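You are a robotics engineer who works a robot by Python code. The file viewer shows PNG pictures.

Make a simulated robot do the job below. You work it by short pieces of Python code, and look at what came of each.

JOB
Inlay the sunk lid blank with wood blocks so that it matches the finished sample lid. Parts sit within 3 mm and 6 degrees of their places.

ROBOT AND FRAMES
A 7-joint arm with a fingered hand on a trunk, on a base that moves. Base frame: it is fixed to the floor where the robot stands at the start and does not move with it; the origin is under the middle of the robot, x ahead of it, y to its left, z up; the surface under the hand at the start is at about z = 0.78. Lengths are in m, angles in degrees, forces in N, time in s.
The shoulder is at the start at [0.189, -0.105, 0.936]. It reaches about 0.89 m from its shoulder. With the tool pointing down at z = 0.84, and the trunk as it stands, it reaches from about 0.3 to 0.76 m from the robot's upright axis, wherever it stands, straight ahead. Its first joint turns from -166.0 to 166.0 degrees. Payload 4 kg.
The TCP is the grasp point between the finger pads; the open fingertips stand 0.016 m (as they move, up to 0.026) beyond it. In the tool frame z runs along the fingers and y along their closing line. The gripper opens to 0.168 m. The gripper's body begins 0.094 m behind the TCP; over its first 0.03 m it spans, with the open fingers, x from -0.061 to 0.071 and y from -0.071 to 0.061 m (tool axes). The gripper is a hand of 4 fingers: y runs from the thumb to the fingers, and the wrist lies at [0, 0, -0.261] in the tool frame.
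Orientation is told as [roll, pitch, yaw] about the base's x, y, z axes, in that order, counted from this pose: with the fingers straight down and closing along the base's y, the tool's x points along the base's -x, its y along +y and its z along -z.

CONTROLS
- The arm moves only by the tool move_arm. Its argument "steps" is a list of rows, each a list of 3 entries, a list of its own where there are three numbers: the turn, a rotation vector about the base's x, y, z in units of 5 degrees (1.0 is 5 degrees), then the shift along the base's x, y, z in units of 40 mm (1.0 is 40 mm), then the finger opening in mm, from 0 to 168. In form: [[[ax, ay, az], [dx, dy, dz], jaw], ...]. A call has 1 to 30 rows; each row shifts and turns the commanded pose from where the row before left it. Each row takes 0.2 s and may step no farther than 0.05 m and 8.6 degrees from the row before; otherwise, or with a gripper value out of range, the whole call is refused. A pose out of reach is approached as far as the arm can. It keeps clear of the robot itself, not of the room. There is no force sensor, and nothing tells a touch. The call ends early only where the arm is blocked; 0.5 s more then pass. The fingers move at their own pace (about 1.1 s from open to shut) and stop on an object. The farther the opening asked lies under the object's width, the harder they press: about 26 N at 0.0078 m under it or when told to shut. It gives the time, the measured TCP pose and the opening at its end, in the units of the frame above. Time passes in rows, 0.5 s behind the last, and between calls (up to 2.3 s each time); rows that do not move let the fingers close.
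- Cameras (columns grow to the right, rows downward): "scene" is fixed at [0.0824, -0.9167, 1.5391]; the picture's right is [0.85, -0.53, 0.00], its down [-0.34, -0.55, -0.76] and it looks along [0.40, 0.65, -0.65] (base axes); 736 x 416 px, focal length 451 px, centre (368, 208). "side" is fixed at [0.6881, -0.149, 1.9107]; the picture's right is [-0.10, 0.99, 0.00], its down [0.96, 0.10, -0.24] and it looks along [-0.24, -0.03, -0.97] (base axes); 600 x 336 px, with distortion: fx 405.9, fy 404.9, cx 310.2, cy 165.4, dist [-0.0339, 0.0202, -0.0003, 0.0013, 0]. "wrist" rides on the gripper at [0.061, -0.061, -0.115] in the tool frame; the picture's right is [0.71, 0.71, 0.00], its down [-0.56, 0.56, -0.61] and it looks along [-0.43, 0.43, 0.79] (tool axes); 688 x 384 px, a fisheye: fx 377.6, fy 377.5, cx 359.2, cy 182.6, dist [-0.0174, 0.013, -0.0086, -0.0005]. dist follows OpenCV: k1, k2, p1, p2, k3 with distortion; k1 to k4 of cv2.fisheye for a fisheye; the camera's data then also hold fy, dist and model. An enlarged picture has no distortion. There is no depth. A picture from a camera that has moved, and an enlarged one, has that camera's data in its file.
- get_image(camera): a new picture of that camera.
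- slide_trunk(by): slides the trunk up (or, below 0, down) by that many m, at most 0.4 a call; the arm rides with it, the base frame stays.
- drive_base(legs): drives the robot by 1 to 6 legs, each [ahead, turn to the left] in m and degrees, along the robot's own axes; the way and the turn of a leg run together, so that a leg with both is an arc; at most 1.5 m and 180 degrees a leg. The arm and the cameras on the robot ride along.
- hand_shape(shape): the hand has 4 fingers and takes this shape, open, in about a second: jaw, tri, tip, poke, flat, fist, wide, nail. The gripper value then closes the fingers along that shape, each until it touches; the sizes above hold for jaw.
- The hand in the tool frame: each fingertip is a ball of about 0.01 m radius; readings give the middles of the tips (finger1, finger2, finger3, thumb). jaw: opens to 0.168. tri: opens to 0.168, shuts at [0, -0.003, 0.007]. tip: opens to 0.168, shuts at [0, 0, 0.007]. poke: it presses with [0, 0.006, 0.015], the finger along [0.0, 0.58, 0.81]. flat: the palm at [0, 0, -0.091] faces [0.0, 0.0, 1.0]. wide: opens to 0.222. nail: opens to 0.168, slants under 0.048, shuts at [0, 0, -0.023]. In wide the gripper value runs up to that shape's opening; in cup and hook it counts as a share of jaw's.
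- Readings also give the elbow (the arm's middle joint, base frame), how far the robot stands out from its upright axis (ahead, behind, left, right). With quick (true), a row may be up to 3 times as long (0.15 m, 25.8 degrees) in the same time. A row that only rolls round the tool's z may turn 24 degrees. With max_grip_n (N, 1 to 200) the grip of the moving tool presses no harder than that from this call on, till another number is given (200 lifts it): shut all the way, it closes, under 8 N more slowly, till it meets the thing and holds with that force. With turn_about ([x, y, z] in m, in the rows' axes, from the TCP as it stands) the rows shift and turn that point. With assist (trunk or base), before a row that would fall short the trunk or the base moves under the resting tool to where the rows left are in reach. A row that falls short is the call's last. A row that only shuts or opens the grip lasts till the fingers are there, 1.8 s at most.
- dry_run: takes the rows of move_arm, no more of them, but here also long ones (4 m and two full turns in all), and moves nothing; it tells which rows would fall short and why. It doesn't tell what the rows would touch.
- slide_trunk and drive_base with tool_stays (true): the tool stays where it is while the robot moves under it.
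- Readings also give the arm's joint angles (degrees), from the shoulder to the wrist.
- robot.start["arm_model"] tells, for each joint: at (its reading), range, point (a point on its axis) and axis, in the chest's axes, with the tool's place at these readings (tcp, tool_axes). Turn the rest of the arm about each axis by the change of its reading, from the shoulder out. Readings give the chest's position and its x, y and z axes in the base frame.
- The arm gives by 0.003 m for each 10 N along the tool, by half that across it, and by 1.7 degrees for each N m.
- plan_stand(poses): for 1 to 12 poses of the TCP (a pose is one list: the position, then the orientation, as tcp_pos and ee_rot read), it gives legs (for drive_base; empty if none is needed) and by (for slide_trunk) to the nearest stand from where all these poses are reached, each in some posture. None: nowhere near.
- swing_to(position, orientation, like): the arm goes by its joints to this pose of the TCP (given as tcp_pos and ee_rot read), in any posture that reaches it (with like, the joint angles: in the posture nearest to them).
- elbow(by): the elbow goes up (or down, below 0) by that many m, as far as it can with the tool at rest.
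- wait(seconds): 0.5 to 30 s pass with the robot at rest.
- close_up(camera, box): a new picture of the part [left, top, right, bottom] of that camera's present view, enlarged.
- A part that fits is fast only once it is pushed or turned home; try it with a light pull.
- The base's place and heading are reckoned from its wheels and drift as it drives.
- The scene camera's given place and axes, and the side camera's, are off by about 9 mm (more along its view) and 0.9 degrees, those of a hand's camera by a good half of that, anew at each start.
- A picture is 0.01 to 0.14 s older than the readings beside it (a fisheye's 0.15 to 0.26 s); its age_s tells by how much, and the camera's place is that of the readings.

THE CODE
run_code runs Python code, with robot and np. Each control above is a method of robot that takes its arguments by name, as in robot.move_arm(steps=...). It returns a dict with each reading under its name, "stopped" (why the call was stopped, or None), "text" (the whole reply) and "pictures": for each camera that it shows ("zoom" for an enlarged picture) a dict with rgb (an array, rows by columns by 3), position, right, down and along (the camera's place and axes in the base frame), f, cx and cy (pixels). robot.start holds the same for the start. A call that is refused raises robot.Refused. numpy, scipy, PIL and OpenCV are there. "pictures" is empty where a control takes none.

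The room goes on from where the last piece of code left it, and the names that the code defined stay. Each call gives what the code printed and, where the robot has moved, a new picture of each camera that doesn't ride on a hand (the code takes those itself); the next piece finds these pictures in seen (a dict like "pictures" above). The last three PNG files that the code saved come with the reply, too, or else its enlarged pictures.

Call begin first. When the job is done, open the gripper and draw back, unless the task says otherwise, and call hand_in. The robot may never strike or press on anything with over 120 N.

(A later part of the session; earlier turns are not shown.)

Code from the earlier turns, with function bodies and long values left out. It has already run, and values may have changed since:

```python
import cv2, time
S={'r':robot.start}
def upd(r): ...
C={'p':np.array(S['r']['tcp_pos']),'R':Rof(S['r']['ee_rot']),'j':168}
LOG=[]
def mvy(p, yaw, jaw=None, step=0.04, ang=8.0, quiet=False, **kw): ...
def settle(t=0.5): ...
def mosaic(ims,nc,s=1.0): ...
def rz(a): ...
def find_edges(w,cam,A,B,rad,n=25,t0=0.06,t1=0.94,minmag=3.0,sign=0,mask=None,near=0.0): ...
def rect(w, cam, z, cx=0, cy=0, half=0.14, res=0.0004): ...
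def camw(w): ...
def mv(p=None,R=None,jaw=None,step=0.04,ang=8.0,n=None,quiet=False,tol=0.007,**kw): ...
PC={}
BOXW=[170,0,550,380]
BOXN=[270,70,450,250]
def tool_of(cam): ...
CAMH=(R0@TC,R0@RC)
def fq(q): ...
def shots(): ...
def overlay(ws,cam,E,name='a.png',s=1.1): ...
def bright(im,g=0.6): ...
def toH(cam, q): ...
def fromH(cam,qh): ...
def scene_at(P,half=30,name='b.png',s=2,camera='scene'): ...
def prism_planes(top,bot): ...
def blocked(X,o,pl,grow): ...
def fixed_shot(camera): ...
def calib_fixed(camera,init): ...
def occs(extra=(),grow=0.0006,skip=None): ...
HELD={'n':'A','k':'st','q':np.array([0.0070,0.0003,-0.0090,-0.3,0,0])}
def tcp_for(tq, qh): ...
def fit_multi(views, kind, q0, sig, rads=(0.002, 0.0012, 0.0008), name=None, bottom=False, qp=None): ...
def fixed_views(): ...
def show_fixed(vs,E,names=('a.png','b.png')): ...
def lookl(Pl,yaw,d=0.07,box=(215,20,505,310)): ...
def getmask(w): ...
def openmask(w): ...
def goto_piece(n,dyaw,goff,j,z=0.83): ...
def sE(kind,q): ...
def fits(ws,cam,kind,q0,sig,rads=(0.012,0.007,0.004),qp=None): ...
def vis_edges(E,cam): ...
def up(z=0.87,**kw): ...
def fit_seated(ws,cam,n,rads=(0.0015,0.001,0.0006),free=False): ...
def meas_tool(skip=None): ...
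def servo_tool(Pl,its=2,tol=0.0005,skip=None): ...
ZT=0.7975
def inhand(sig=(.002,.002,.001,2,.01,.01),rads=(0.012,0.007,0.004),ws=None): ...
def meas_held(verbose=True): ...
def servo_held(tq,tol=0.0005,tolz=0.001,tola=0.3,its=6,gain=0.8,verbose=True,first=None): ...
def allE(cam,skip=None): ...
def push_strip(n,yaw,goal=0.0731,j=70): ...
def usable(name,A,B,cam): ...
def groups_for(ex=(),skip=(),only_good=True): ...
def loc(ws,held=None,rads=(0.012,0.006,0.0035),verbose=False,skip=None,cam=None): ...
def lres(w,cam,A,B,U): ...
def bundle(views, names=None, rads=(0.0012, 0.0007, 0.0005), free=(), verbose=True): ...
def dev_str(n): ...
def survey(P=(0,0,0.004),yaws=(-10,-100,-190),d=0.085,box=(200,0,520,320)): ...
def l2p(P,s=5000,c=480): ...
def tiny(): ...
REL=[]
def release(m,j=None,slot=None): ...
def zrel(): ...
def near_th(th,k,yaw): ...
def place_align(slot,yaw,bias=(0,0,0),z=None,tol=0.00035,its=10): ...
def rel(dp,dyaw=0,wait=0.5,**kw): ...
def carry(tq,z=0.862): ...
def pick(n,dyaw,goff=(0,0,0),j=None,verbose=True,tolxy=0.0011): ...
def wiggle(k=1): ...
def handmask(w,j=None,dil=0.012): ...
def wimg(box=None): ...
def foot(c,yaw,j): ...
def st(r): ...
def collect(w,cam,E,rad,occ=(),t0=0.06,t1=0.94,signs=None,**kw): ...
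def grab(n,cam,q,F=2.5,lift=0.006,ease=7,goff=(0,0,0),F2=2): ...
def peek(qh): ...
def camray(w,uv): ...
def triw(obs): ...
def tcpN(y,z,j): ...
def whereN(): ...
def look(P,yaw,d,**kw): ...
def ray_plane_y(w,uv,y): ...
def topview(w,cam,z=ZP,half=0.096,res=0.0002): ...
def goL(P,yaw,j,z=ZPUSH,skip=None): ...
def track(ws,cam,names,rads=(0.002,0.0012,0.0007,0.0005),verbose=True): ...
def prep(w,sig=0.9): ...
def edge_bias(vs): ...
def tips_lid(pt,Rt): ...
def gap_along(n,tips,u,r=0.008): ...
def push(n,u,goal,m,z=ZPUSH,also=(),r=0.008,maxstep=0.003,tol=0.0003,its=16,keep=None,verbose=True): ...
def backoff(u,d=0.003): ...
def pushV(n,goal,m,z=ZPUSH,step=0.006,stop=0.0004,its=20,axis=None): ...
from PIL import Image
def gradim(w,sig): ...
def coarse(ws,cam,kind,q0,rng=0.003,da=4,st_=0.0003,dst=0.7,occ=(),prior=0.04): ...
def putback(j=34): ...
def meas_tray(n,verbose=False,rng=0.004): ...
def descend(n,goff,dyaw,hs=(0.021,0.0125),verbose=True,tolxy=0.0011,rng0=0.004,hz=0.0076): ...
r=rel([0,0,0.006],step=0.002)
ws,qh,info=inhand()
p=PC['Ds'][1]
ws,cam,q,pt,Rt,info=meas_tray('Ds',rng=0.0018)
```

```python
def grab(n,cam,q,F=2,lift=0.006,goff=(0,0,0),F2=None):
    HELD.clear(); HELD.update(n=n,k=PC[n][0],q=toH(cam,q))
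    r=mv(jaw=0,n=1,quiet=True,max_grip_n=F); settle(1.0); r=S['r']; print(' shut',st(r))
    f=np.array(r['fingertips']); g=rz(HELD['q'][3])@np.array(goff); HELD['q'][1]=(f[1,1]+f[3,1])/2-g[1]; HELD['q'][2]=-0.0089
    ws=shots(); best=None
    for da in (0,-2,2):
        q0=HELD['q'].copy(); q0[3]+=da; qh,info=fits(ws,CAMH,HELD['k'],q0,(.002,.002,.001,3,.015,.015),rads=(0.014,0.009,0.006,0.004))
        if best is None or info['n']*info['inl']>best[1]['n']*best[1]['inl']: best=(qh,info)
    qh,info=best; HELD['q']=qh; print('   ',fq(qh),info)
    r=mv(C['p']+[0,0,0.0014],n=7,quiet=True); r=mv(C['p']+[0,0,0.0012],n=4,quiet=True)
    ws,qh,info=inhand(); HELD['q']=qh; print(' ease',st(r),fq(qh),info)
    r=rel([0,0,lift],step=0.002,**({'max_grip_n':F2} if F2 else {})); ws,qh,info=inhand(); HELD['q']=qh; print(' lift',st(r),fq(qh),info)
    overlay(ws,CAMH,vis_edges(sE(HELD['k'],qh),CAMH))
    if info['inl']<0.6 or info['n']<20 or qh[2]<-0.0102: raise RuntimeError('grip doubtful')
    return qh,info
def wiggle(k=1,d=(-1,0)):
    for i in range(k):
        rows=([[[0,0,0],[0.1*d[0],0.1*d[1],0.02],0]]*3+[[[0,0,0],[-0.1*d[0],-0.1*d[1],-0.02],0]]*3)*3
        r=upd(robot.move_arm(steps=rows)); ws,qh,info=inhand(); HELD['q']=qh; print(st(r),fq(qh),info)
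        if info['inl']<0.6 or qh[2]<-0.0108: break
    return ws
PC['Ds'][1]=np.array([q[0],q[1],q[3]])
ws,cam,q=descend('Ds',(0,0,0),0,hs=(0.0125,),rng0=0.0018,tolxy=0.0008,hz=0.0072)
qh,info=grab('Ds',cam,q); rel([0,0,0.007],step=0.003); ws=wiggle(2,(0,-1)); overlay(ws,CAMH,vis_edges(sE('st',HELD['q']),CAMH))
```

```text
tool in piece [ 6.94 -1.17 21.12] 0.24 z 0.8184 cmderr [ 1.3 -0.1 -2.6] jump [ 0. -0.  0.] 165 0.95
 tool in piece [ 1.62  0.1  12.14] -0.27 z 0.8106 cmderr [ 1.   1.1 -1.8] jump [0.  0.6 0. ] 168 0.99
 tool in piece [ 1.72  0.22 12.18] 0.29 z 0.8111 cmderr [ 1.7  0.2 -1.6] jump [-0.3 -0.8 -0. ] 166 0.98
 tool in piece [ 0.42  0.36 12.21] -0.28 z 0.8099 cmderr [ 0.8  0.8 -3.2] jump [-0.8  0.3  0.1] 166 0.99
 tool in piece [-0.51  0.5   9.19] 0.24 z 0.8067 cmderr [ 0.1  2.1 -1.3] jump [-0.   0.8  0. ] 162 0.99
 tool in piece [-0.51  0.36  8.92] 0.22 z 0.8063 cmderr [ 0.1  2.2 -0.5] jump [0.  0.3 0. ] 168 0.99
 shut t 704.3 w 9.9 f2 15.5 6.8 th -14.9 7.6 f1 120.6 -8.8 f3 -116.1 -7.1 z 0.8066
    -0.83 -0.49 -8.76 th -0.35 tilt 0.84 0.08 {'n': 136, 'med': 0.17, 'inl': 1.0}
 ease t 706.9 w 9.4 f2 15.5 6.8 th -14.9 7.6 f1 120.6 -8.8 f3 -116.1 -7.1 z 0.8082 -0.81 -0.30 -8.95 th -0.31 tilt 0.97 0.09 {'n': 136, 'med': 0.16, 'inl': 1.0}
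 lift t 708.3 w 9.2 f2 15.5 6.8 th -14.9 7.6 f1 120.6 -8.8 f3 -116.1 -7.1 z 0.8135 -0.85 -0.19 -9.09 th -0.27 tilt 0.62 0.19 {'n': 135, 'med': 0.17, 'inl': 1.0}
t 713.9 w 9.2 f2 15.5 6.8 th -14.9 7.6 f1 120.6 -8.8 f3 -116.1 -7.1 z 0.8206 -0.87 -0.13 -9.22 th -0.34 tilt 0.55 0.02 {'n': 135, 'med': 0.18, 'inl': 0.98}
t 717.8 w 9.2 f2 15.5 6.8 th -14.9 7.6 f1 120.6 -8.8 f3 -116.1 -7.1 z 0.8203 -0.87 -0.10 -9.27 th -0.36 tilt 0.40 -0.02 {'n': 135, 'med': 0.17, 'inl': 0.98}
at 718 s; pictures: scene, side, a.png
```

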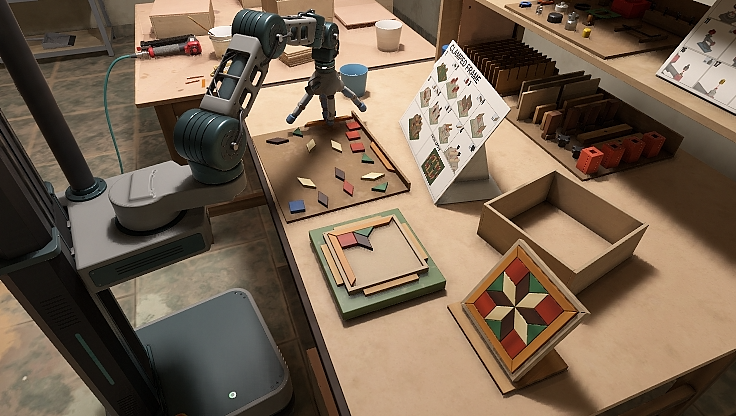

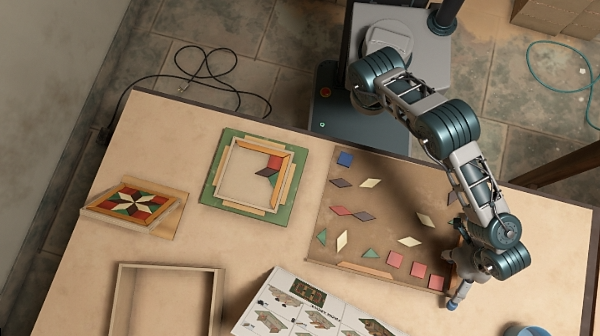

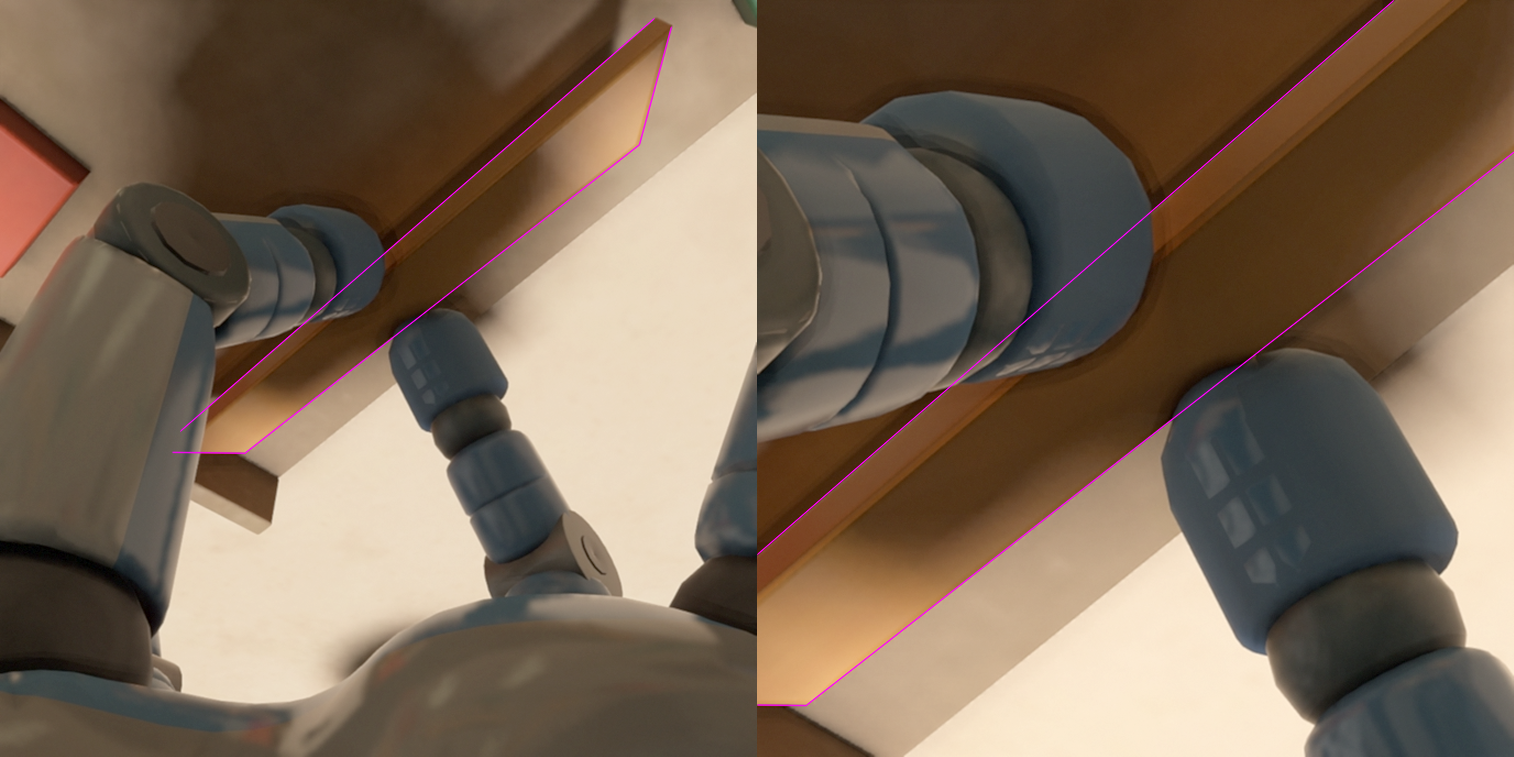

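```python
for r_ in REL: print(r_[0],r_[1],fq(r_[2]),r_[3].round(2),round(r_[4],2))
m,ok=place_align('st3',-10,bias=(0.4,0.8,0),z=0.0150)
```

```text
S1 sq 0.02 2.17 -8.83 th 91.37 tilt 0.98 0.78 [  0.93   0.39 -12.46] -0.79
D4 rh 1.65 0.14 -9.80 th 157.39 tilt 0.90 0.07 [ -0.5   -0.92 -12.  ] -2.15
yaw -9.4 t 725.2 w 0.0 f2 9.0 7.4 th -7.7 6.8 f1 119.9 -9.0 f3 -118.8 -7.8 z 0.8608 [75.4, -39.6, 27.6, 92.4, 0.4, 60.0, -117.0]
-2.46 -1.03 -9.26 th -0.41 tilt 0.27 0.13 {'n': 5, 'med': 0.18, 'inl': 1.0} t 726.4 w 0.0 f2 9.0 7.4 th -7.7 6.8 f1 119.9 -9.0 f3 -118.8 -7.8 z 0.8502
Traceback (most recent call last):
  File "code92", line 2, in <module>
    m,ok=place_align('st3',-10,bias=(0.4,0.8,0),z=0.0150)
         ~~~~~~~~~~~^^^^^^^^^^^^^^^^^^^^^^^^^^^^^^^^^^^^^
  File "code49", line 21, in place_align
    m,ok=servo_held([xy[0],xy[1],z+0.003,th],tol=0.0012,tolz=0.0015,tola=0.6,its=2)
         ~~~~~~~~~~^^^^^^^^^^^^^^^^^^^^^^^^^^^^^^^^^^^^^^^^^^^^^^^^^^^^^^^^^^^^^^^^
  File "code42", line 15, in servo_held
    ws,cam,q=first if (i==0 and first) else meas_held(verbose); e=tq[:3]-q[:3]; ea=wrap(tq[3]-q[3])
                                            ~~~~~~~~~^^^^^^^^^
  File "code42", line 5, in meas_held
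    overlay(ws,CAMH,vis_edges(sE(k,qh),CAMH)); print(fq(qh),info,st(S['r'])); raise RuntimeError('hold doubtful')
                                                                              ^^^^^^^^^^^^^^^^^^^^^^^^^^^^^^^^^^^
RuntimeError: hold doubtful
at 726 s; pictures: scene, side, a.png
```

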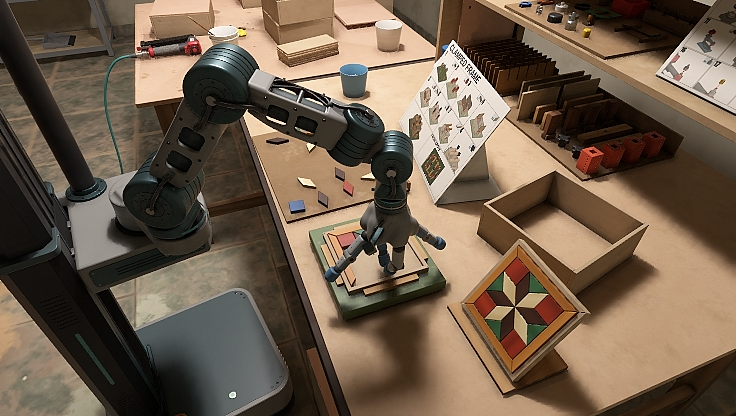

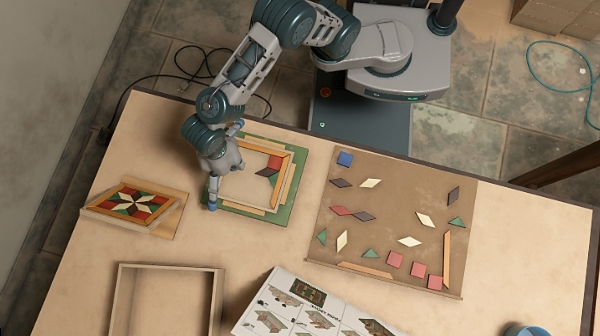

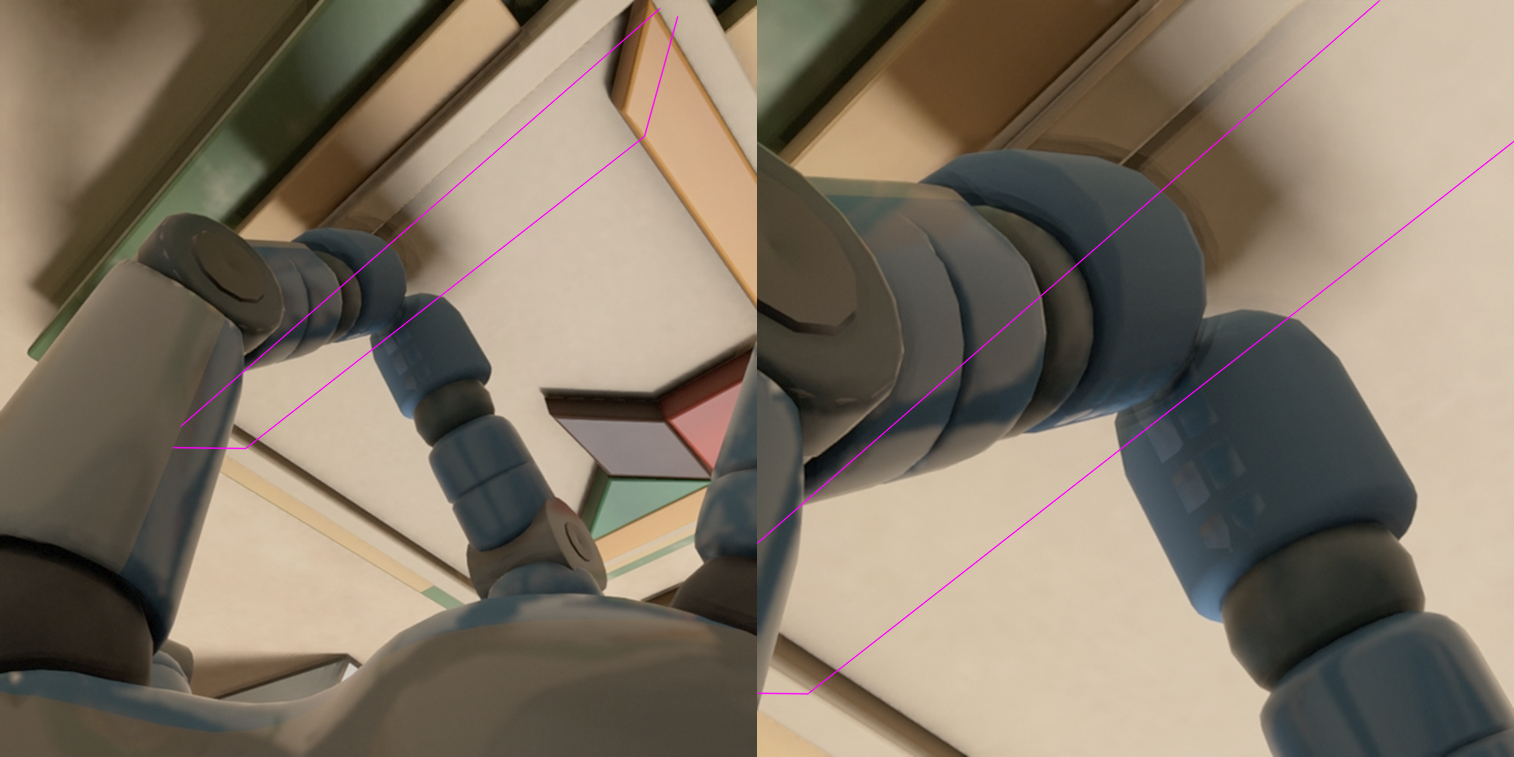

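```python
HELD.clear()
for p,R,r in LOG[-9:]: print(p.round(4),st(r),r['joint angles'],r.get('chest'))
print(S['r']['text'])
a=robot.close_up(camera='scene',box=[290,95,380,155])['pictures']['zoom']['rgb']; b=robot.close_up(camera='side',box=[380,200,490,300])['pictures']['zoom']['rgb']
Image.fromarray(a).save('a.png'); Image.fromarray(b).save('b.png')
```

```text
[0.628  0.235  0.8069] t 702.0 w 23.5 f2 20.6 7.3 th -20.5 7.3 f1 124.1 -12.0 f3 -123.8 -13.0 z 0.8060 [12.5, -46.4, 47.9, 69.2, 0.3, 62.9, -45.5] None
[0.628  0.235  0.8069] t 703.3 w 11.3 f2 16.1 7.4 th -15.4 7.8 f1 124.1 -12.0 f3 -123.8 -13.0 z 0.8070 [12.5, -46.3, 47.9, 69.2, 0.7, 63.2, -45.8] None
[0.628  0.235  0.8083] t 706.0 w 9.8 f2 15.5 6.8 th -14.9 7.6 f1 120.6 -8.8 f3 -116.1 -7.1 z 0.8081 [12.5, -46.3, 47.8, 69.3, 0.5, 63.0, -45.7] None
[0.628  0.235  0.8095] t 706.9 w 9.4 f2 15.5 6.8 th -14.9 7.6 f1 120.6 -8.8 f3 -116.1 -7.1 z 0.8082 [12.5, -46.3, 47.8, 69.3, 0.3, 63.0, -45.7] None
[0.628  0.235  0.8155] t 707.8 w 9.2 f2 15.5 6.8 th -14.9 7.6 f1 120.6 -8.8 f3 -116.1 -7.1 z 0.8133 [12.6, -46.3, 47.0, 69.4, 0.3, 63.6, -45.7] None
[0.628  0.235  0.8225] t 709.2 w 9.2 f2 15.5 6.8 th -14.9 7.6 f1 120.6 -8.8 f3 -116.1 -7.1 z 0.8199 [12.4, -46.1, 46.3, 69.2, 0.3, 64.5, -45.7] None
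[0.628 0.235 0.862] t 719.1 w 0.0 f2 9.0 7.4 th -7.7 6.8 f1 123.6 -12.0 f3 -123.7 -12.7 z 0.8590 [11.7, -45.5, 43.7, 65.9, 0.3, 70.5, -45.7] None
[ 0.4403 -0.4059  0.862 ] t 725.2 w 0.0 f2 9.0 7.4 th -7.7 6.8 f1 119.9 -9.0 f3 -118.8 -7.8 z 0.8608 [75.4, -39.6, 27.6, 92.4, 0.4, 60.0, -117.0] None
[ 0.4403 -0.4059  0.8528] t 725.9 w 0.0 f2 9.0 7.4 th -7.7 6.8 f1 119.9 -9.0 f3 -118.8 -7.8 z 0.8502 [75.6, -40.0, 28.0, 93.6, 0.4, 58.4, -116.7] None
time_s: 726.4
tcp_pos: [0.4408, -0.405, 0.8502]
ee_rot: [-0.2, 0.1, -9.2]
gripper_width: 0.0
shape: tip
fingertips: [[0.1199, -0.0002, -0.009], [-0.0003, 0.009, 0.0074], [-0.1188, 0.0006, -0.0078], [0.0005, -0.0077, 0.0068]]
joint angles: [75.5, -40.0, 28.0, 93.6, 0.4, 58.3, -116.8]
elbow: [0.2252, -0.252, 1.2324]
trunk travel left (down, up): [-0.5, 0.09]
robot x, y, heading: [-0.0009, 0.0004, -0.1]
stands out: [0.573, 0.255, 0.267, 0.478]
chest position: [0.0005, -0.0001, 1.0161]
chest axes: [[1.0, 0.0, 0.0], [0.0, 1.0, 0.0001], [0.0, -0.0001, 1.0]]
at 726 s; pictures: a.png, b.png
```

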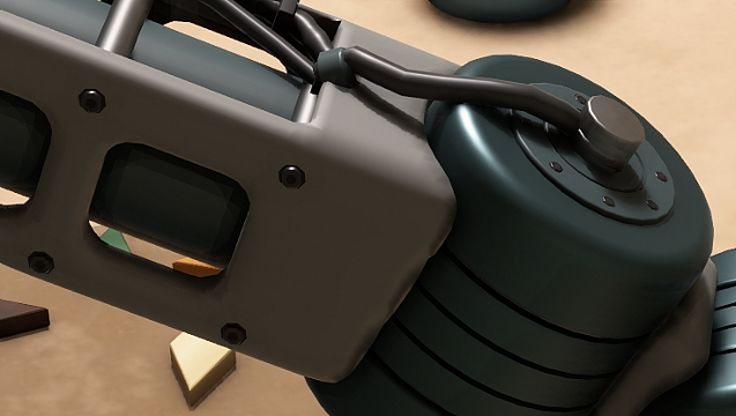

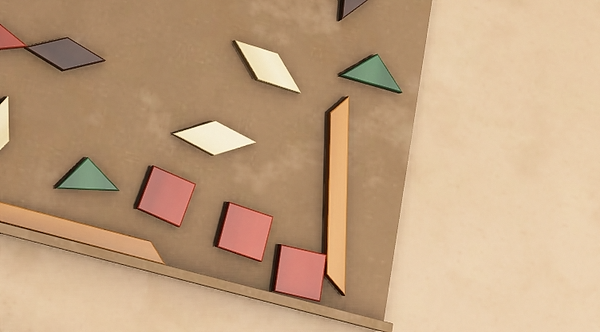

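```python
up(0.89); mvy([0.50,0.05,0.89],-10,quiet=True,tol=0.01)
r=upd(robot.hand_shape(shape='nail')); C['j']=168
ims=[]
for j in (60,48,40,32,24,16,8):
    r=mv(jaw=j,n=1,quiet=True,max_grip_n=5); settle(0.7); r=S['r']; print(j,r['gripper_width'],(np.array(r['fingertips'])*1000).round(1).tolist())
    if j in (48,32,16):
        ims.append(robot.close_up(camera='scene',box=[270,105,360,185])['pictures']['zoom']['rgb']); 
w=wimg(BOXW)
Image.fromarray(np.concatenate(ims,1)).save('a.png'); Image.fromarray(w['rgb']).save('b.png')
```

```text
60 0.0604 [[124.0, -0.1, -13.1], [0.0, 39.1, -7.8], [-124.3, 0.0, -12.8], [-0.2, -38.4, -8.6]]
48 0.0474 [[124.4, -0.4, -12.5], [-0.3, 33.0, -22.7], [-125.4, 0.4, -13.1], [0.0, -33.2, -23.2]]
40 0.04 [[123.8, 0.2, -12.1], [0.2, 29.3, -23.8], [-124.1, 0.5, -12.9], [0.3, -28.7, -23.4]]
32 0.0318 [[124.2, -0.3, -13.6], [0.1, 24.7, -23.7], [-124.3, -0.1, -13.3], [0.0, -25.2, -23.5]]
24 0.0239 [[123.9, 0.7, -13.4], [-0.4, 22.3, -23.1], [-124.2, -0.1, -12.6], [0.1, -21.2, -23.6]]
16 0.016 [[124.0, 0.4, -12.6], [0.2, 18.0, -23.6], [-124.2, -0.1, -12.6], [0.0, -17.7, -23.2]]
8 0.0084 [[123.8, 0.6, -13.1], [0.3, 14.5, -23.2], [-123.7, 0.2, -13.0], [-0.4, -13.0, -24.8]]
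at 747 s; pictures: scene, side, b.png
```

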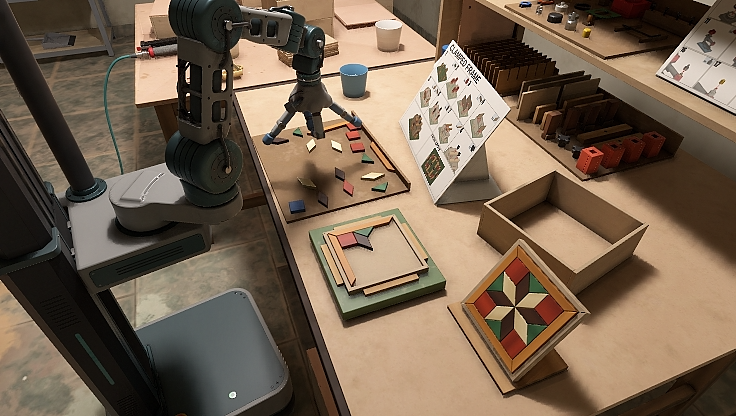

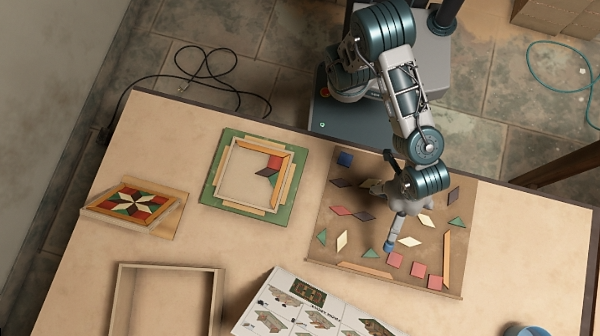

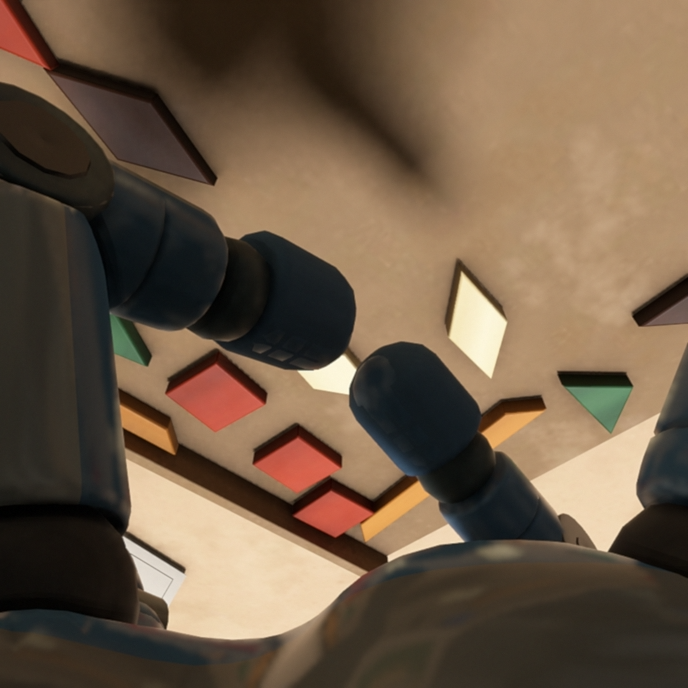

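```python
r=upd(robot.hand_shape(shape='tip')); C['j']=168
look([0.63,0.20,ZT],-10,0.10,jaw=168,quiet=True); w=wimg([170,0,550,380]); cam=camw(w)
Image.fromarray(bright(rect(w,cam,ZT,0.63,0.18,0.12,0.0003),0.75)).save('a.png'); Image.fromarray(w['rgb']).save('b.png')
```

```text
at 749 s; pictures: scene, side, a.png, b.png
```

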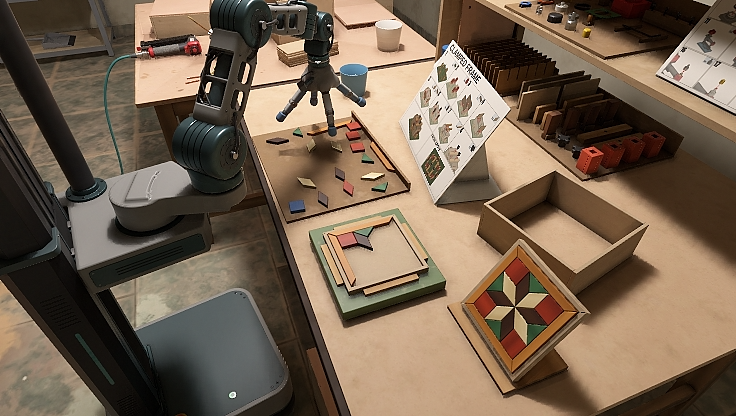

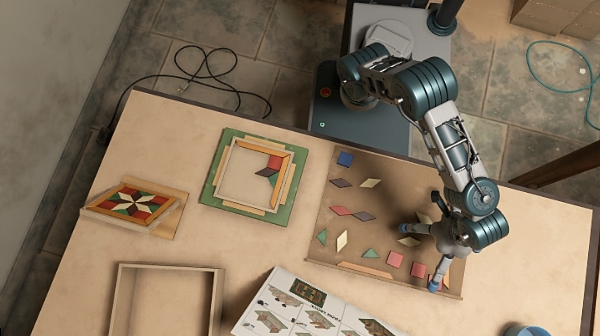

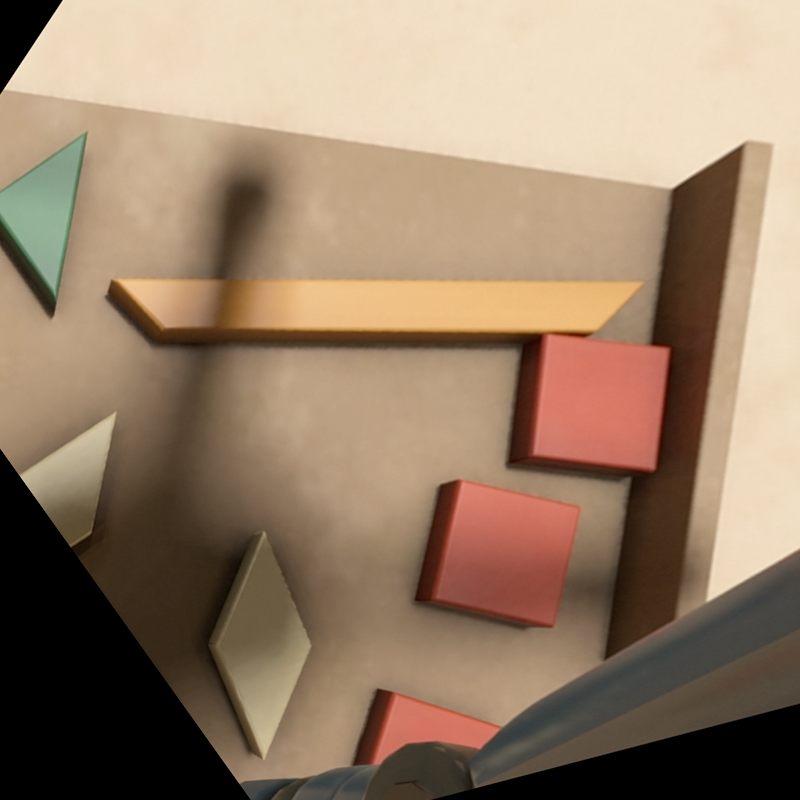

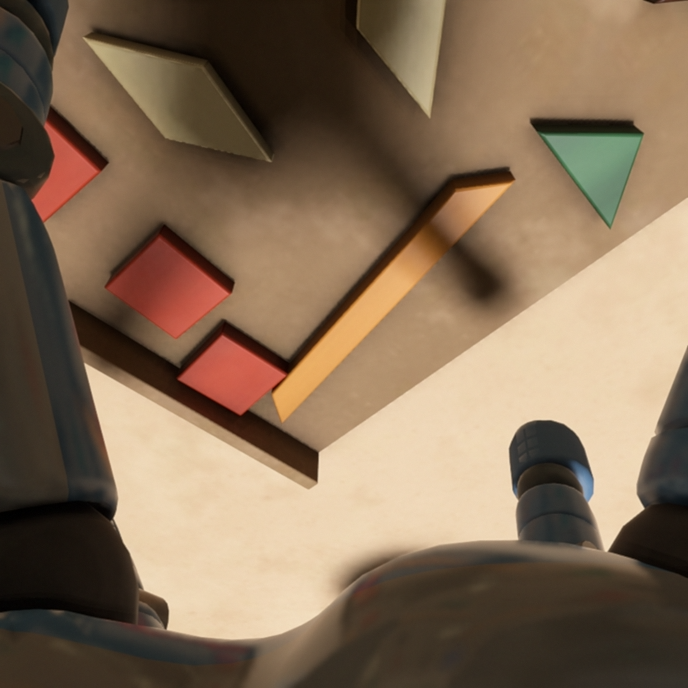

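```python
PC['Ds'][1]=np.array([0.6228,0.2082,179.7])
for n in ['Ds','S4','S3','C3','T4']:
    k,p=PC[n]; q,sc=coarse([w],cam,k,[p[0],p[1],ZT,p[2],0,0],rng=0.004,da=4 if k!='st' else 1,st_=0.0005,dst=1 if k!='st' else 0.25)
    q,info=fits([w],cam,k,q,[.003,.003,.0003,2,1e-4,1e-4],rads=(0.006,0.004)); print(n,fq(q),info,p); 
    if info['inl']>0.7: PC[n][1]=np.array([q[0],q[1],q[3]])
# tray edge
A=np.array([0.53,0.27,0.7885]);B=np.array([0.70,0.245,0.7885])
e=find_edges(w,cam,A,B,25,n=30,near=0.5)
def onplane(w,cam,uv,z):
    d=np.c_[(uv[:,0]-w['cx'])/w['f'],(uv[:,1]-w['cy'])/w['f'],np.ones(len(uv))]@cam[1].T; return cam[0]+d*((z-cam[0][2])/d[:,2])[:,None]
X=onplane(w,cam,e[1],0.7885); pf=np.polyfit(X[:,0],X[:,1],1); print(pf,np.degrees(np.arctan(pf[0])),(X[:,1]-np.polyval(pf,X[:,0])).std(),np.polyval(pf,0.63))
EDGE=pf
overlay([w],cam,sum([vis_edges(sE(PC[n][0],np.array([*PC[n][1][:2],ZT,PC[n][1][2],0,0])),cam) for n in ['Ds','S4','S3','C3','T4','C2']],[])+[('x',np.array([x,np.polyval(pf,x),0.7885]),np.array([x+0.17,np.polyval(pf,x+0.17),0.7885])) for x in (0.53,)])
```

```text
Ds 622.37 207.20 798.40 th 180.06 tilt -0.00 0.00 {'n': 116, 'med': 0.99, 'inl': 0.44} [  0.6228   0.2082 179.7   ]
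S4 689.34 178.94 798.31 th -6.84 tilt -0.00 -0.00 {'n': 88, 'med': 0.26, 'inl': 0.92} [ 0.69181643  0.18256662 -9.29558054]
S3 661.42 132.83 798.26 th -12.80 tilt -0.00 0.00 {'n': 96, 'med': 0.3, 'inl': 0.95} [  0.66385855   0.13451994 -13.11377525]
C3 589.19 106.33 797.91 th 89.90 tilt 0.00 -0.00 {'n': 96, 'med': 0.11, 'inl': 0.98} [ 0.5908296   0.10686939 89.98262413]
T4 521.60 236.01 797.50 th 79.52 tilt 0.00 -0.00 {'n': 48, 'med': 0.06, 'inl': 0.98} [ 0.52462526  0.23711999 79.59900983]
[-0.1487879   0.35643454] -8.462833690257098 4.275232782395131e-05 0.2626981646116585
at 749 s; pictures: a.png
```

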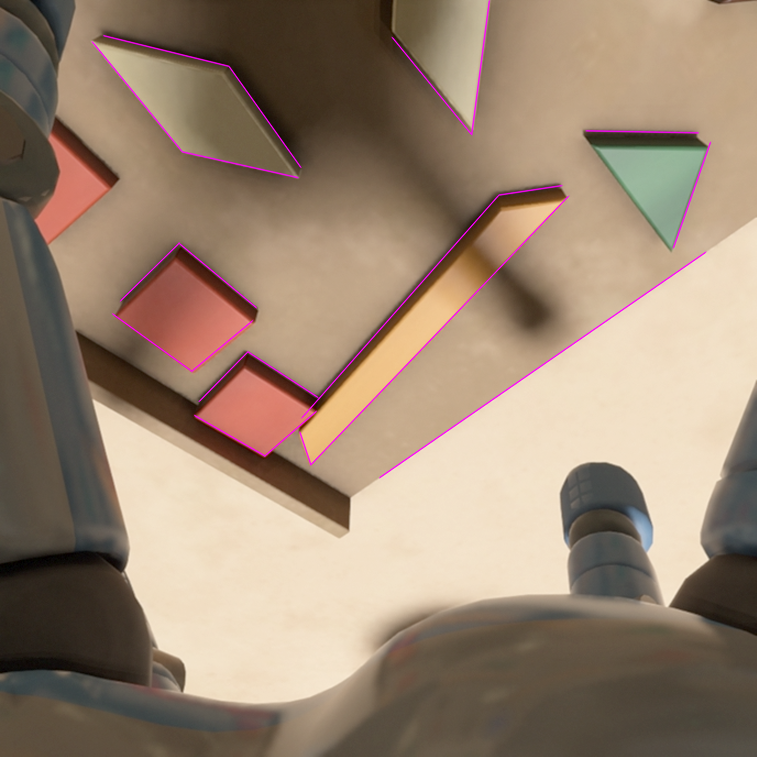

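```python
PC['Ds'][1]=np.array([0.6226,0.2076,180.0])
uE=np.array([np.sin(np.radians(8.46)),np.cos(np.radians(8.46)),0])
c=np.r_[PC['Ds'][1][:2],0]-uE*0.026
mvy([c[0],c[1],0.87],-98.46,jaw=40,quiet=True,tol=0.01); mvy([c[0],c[1],0.825],-98.46,step=0.012,quiet=True); settle()
def zto(z,tol=0.0007,its=3):
    for i in range(its):
        e=z-tool_of(camw(wimg(BOXN)))[0][2]
        if abs(e)<tol: break
        rel([0,0,e],step=0.004)
zto(0.8087); print(st(S['r']))
for i in range(5):
    rel(uE*0.011,step=0.003); print(S['r']['tcp_pos'])
ws=shots(); cam=camw(ws[0]); pt,Rt=tool_of(cam); c=pt+uE*0.0156; PC['Ds'][1]=np.array([c[0],c[1],171.54])
ws,cam,q,pt,Rt,info=meas_tray('Ds'); print(fq(q),info,pt,'to edge',(np.polyval(EDGE,q[0])-q[1])*0.989)
overlay(ws,cam,vis_edges(sE('st',q),cam)+[('x',np.array([x,np.polyval(pf,x),0.7885]),np.array([x+0.17,np.polyval(pf,x+0.17),0.7885])) for x in (0.53,)])
```

```text
t 755.7 w 38.5 f2 29.9 6.6 th -29.7 7.6 f1 124.6 -13.0 f3 -123.7 -13.0 z 0.8084
[0.6208, 0.1948, 0.8102]
[0.6237, 0.2038, 0.8087]
[0.6241, 0.2149, 0.8103]
[0.6252, 0.2248, 0.809]
[0.6264, 0.2366, 0.8089]
629.21 254.45 797.42 th 172.03 tilt 0.00 0.00 {'n': 122, 'med': 0.5, 'inl': 0.66} [0.62648805 0.23691258 0.80894564] to edge 0.008269906046828071
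at 764 s; pictures: scene, side, a.png
```

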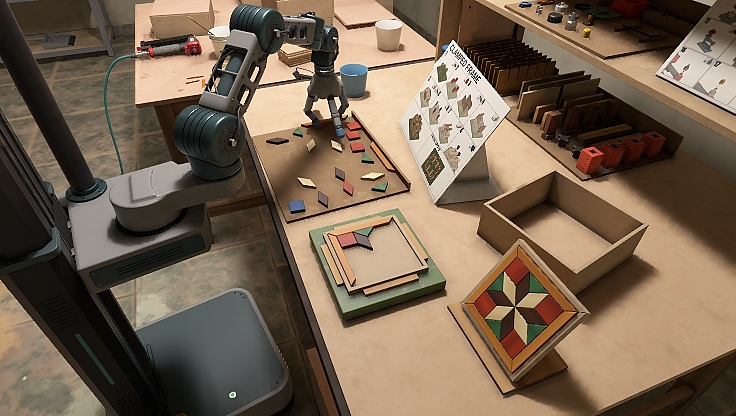

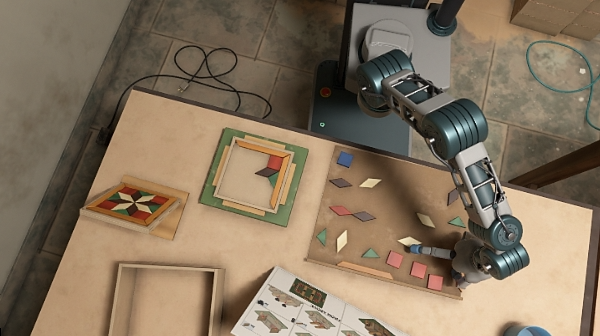

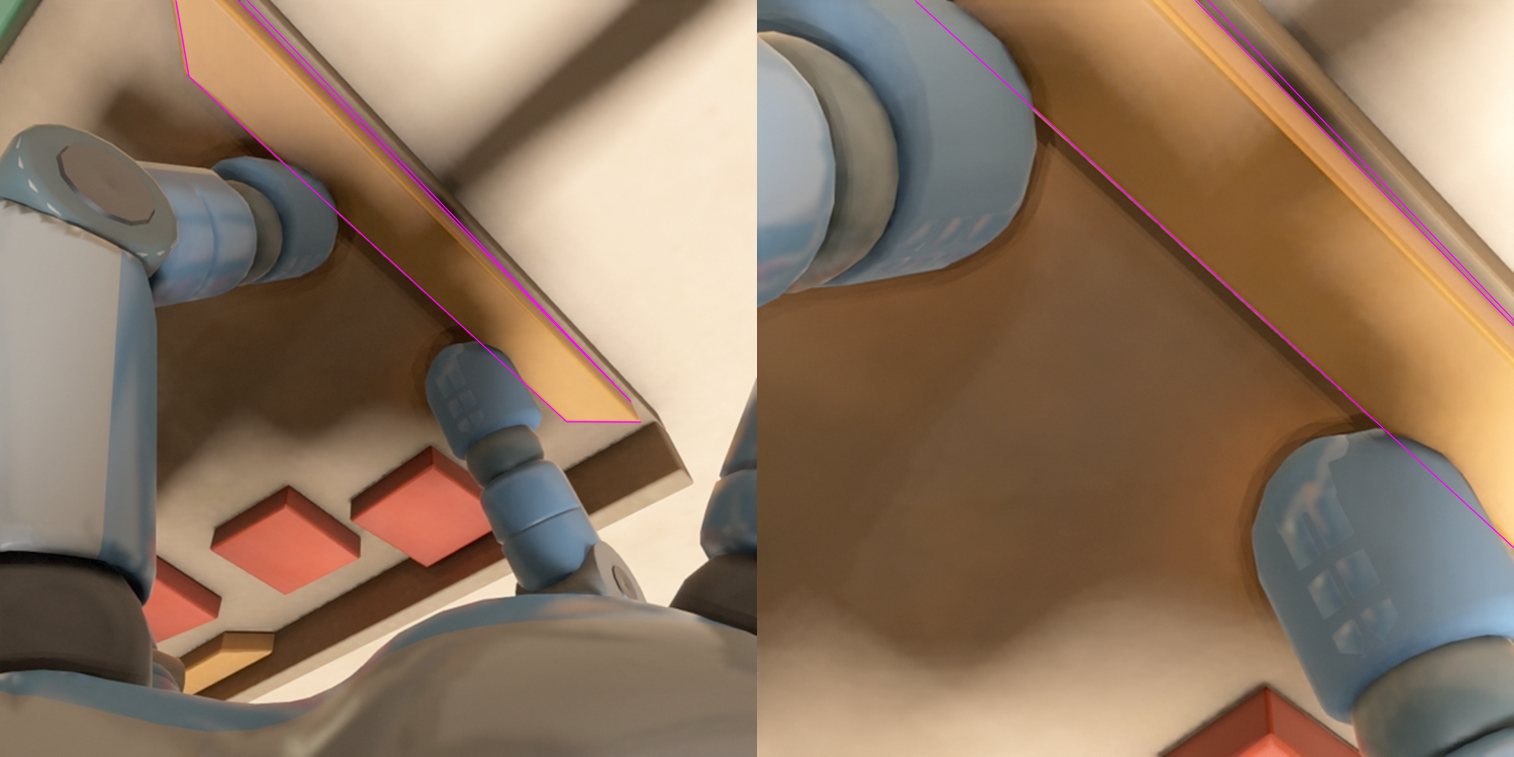

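```python
rel(uE*0.008,step=0.002); ims=[wimg(BOXW)['rgb']]
for i in range(3):
    rel(uE*0.0015,step=0.0005); ims.append(wimg(BOXW)['rgb']); print(S['r']['tcp_pos'])
Image.fromarray(mosaic([cv2.resize(i,(500,500)) for i in ims],4)).save('a.png')
```

```text
[0.6279, 0.2456, 0.8095]
[0.6277, 0.2487, 0.8085]
[0.628, 0.2487, 0.8089]
at 770 s; pictures: scene, side, a.png
```

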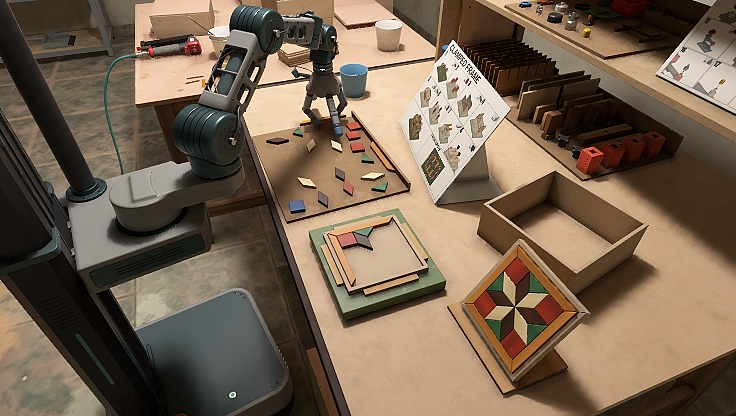

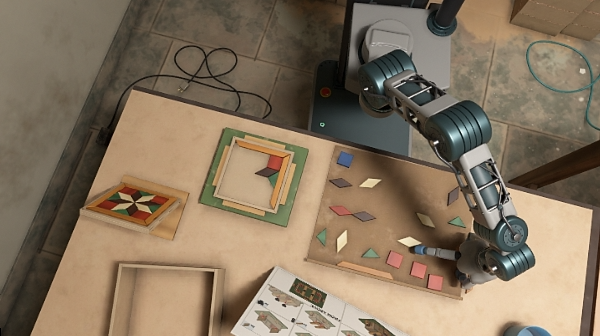

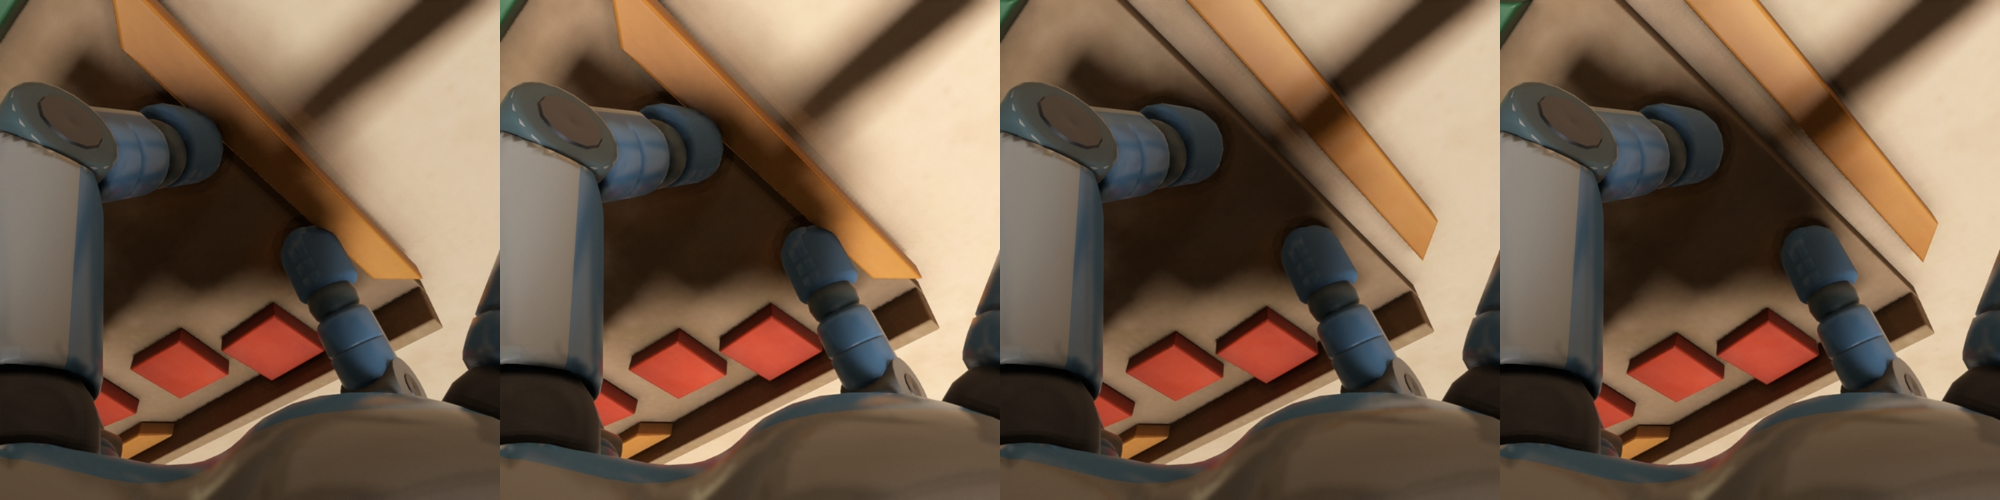

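```python
rel([0,0,0.01],step=0.004); up(0.865)
ZTAB=0.779+0.009
look([0.635,0.285,ZTAB],-98.46,0.10,jaw=168,quiet=True); w=wimg([170,0,550,380]); cam=camw(w)
Image.fromarray(bright(rect(w,cam,ZTAB,0.63,0.28,0.12,0.0003),0.75)).save('a.png'); Image.fromarray(w['rgb']).save('b.png')
```

```text
at 774 s; pictures: scene, side, a.png, b.png
```

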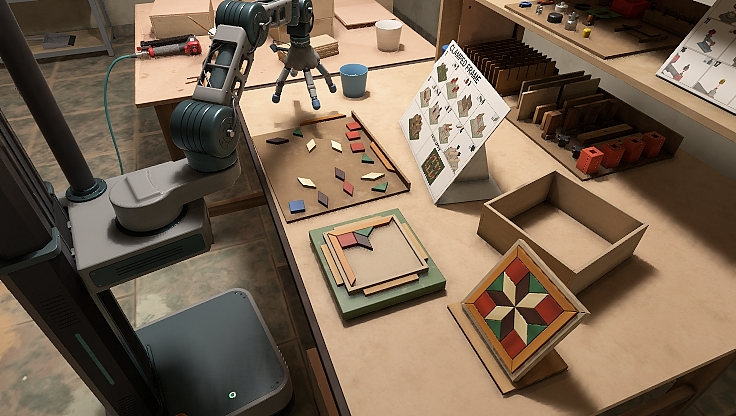

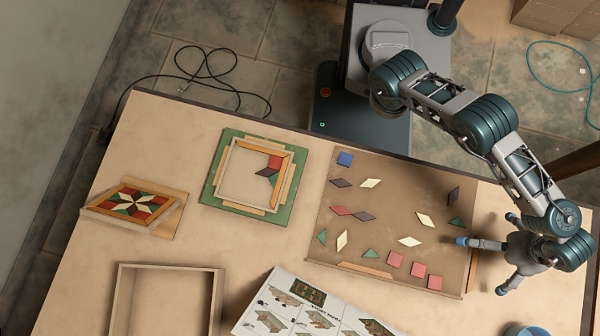

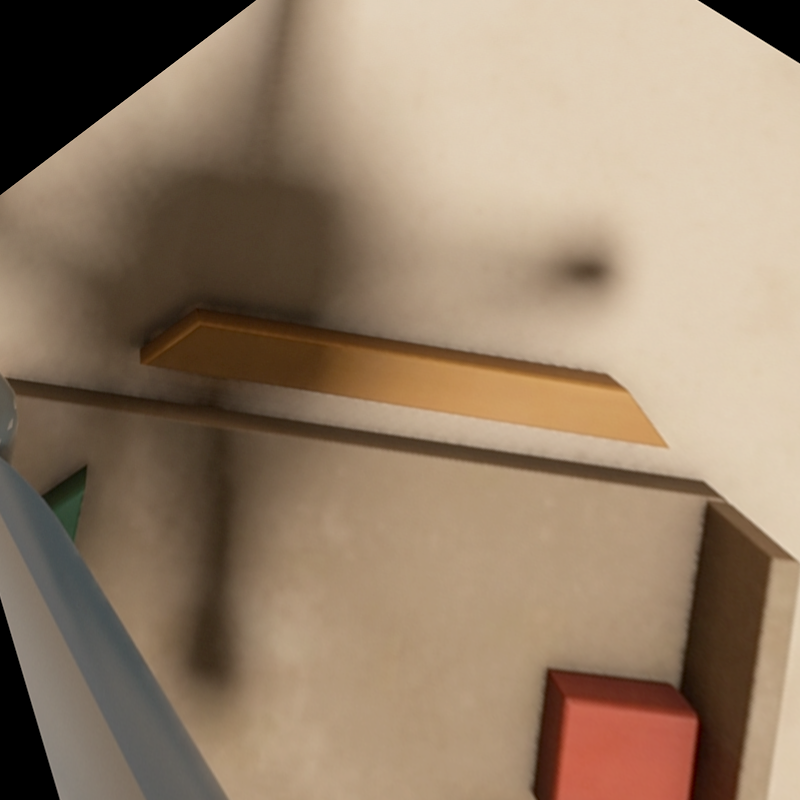

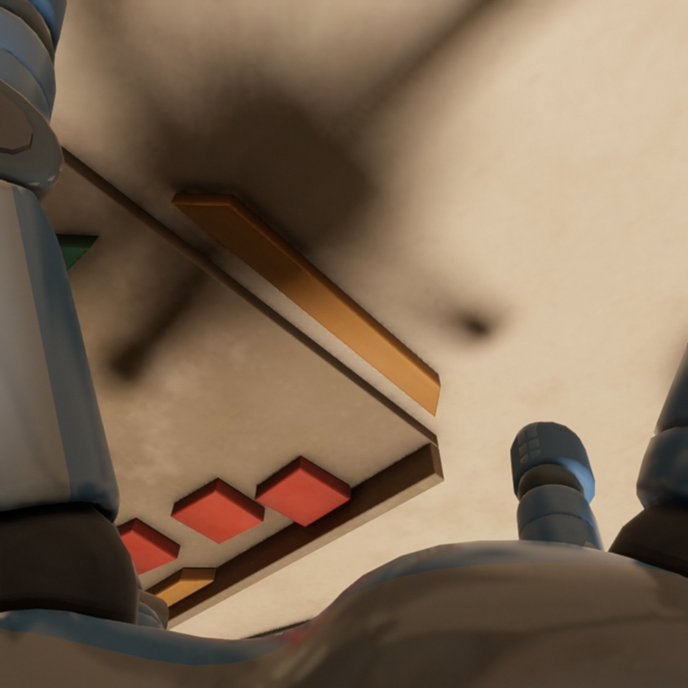

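```python
ZS={}
def meas_tray(n,verbose=False,rng=0.004):
    ws=shots(); cam=camw(ws[0]); k,p=PC[n]; z=ZS.get(n,ZT)
    q,sc=coarse(ws,cam,k,[p[0],p[1],z,p[2],0,0],rng=rng,da=(3.5 if rng>0.002 else 1.4) if k!='st' else 1.5,dst=0.7 if k!='st' else 0.25,prior=0.04 if rng>0.002 else 0.1)
    q,info=fits(ws,cam,k,q,[.003,.003,.0005,2,1e-4,1e-4],rads=(0.005,0.004),qp=[q[0],q[1],z,q[3],0,0])
    pt,Rt=tool_of(cam); return ws,cam,q,pt,Rt,info
ZS['Ds']=ZTAB; PC['Ds'][1]=np.array([0.6326,0.2859,-8.95])
mvy([0.6326,0.2859,0.865],-98.95,jaw=40,quiet=True,tol=0.01); mvy([0.6326,0.2859,0.818],-98.95,step=0.012,quiet=True); settle()
ws,cam,q,pt,Rt,info=meas_tray('Ds'); print(fq(q),info,pt); PC['Ds'][1]=np.array([q[0],q[1],q[3]])
rel(q[:3]+[0,0,0.021]-pt-uE*0.001,step=0.004)
ws,cam,q,pt,Rt,info=meas_tray('Ds',rng=0.0018); print(fq(q),info,pt,st(S['r']))
rel([0,0,q[2]+0.0160-pt[2]],step=0.002); print(st(S['r']))
rel(uE*0.012,step=0.002); print(st(S['r']),S['r']['tcp_pos'],S['r']['fingertips'])
ws=shots(); cam=camw(ws[0]); p=PC['Ds'][1]
q,sc=coarse(ws,cam,'st',[p[0]+0.001,p[1]+0.006,ZTAB,p[2],0,0],rng=0.008,da=3,st_=0.0005,dst=0.5); print(fq(q)); overlay(ws,cam,vis_edges(sE('st',q),cam))
```

```text
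633.48 286.20 787.42 th -9.07 tilt -0.00 -0.00 {'n': 113, 'med': 0.2, 'inl': 0.82} [0.63341862 0.2881358  0.81524964]
632.35 286.32 788.62 th -9.00 tilt -0.00 -0.00 {'n': 115, 'med': 0.23, 'inl': 0.81} [0.63228777 0.28545299 0.80894964] t 778.1 w 39.8 f2 30.4 6.2 th -30.0 6.6 f1 123.7 -13.5 f3 -125.2 -12.0 z 0.8084
t 779.3 w 40.0 f2 29.9 7.2 th -28.8 7.4 f1 123.7 -13.5 f3 -125.2 -12.0 z 0.8065
t 781.6 w 39.7 f2 29.9 7.2 th -30.0 7.1 f1 123.7 -13.5 f3 -123.9 -11.8 z 0.8065 [0.6347, 0.2951, 0.8065] [[0.1237, -0.0006, -0.0135], [0.0005, 0.0299, 0.0072], [-0.1239, 0.0001, -0.0118], [-0.0003, -0.03, 0.0071]]
632.48 286.70 788.00 th -9.07 tilt 0.00 0.00
at 782 s; pictures: scene, side, a.png
```

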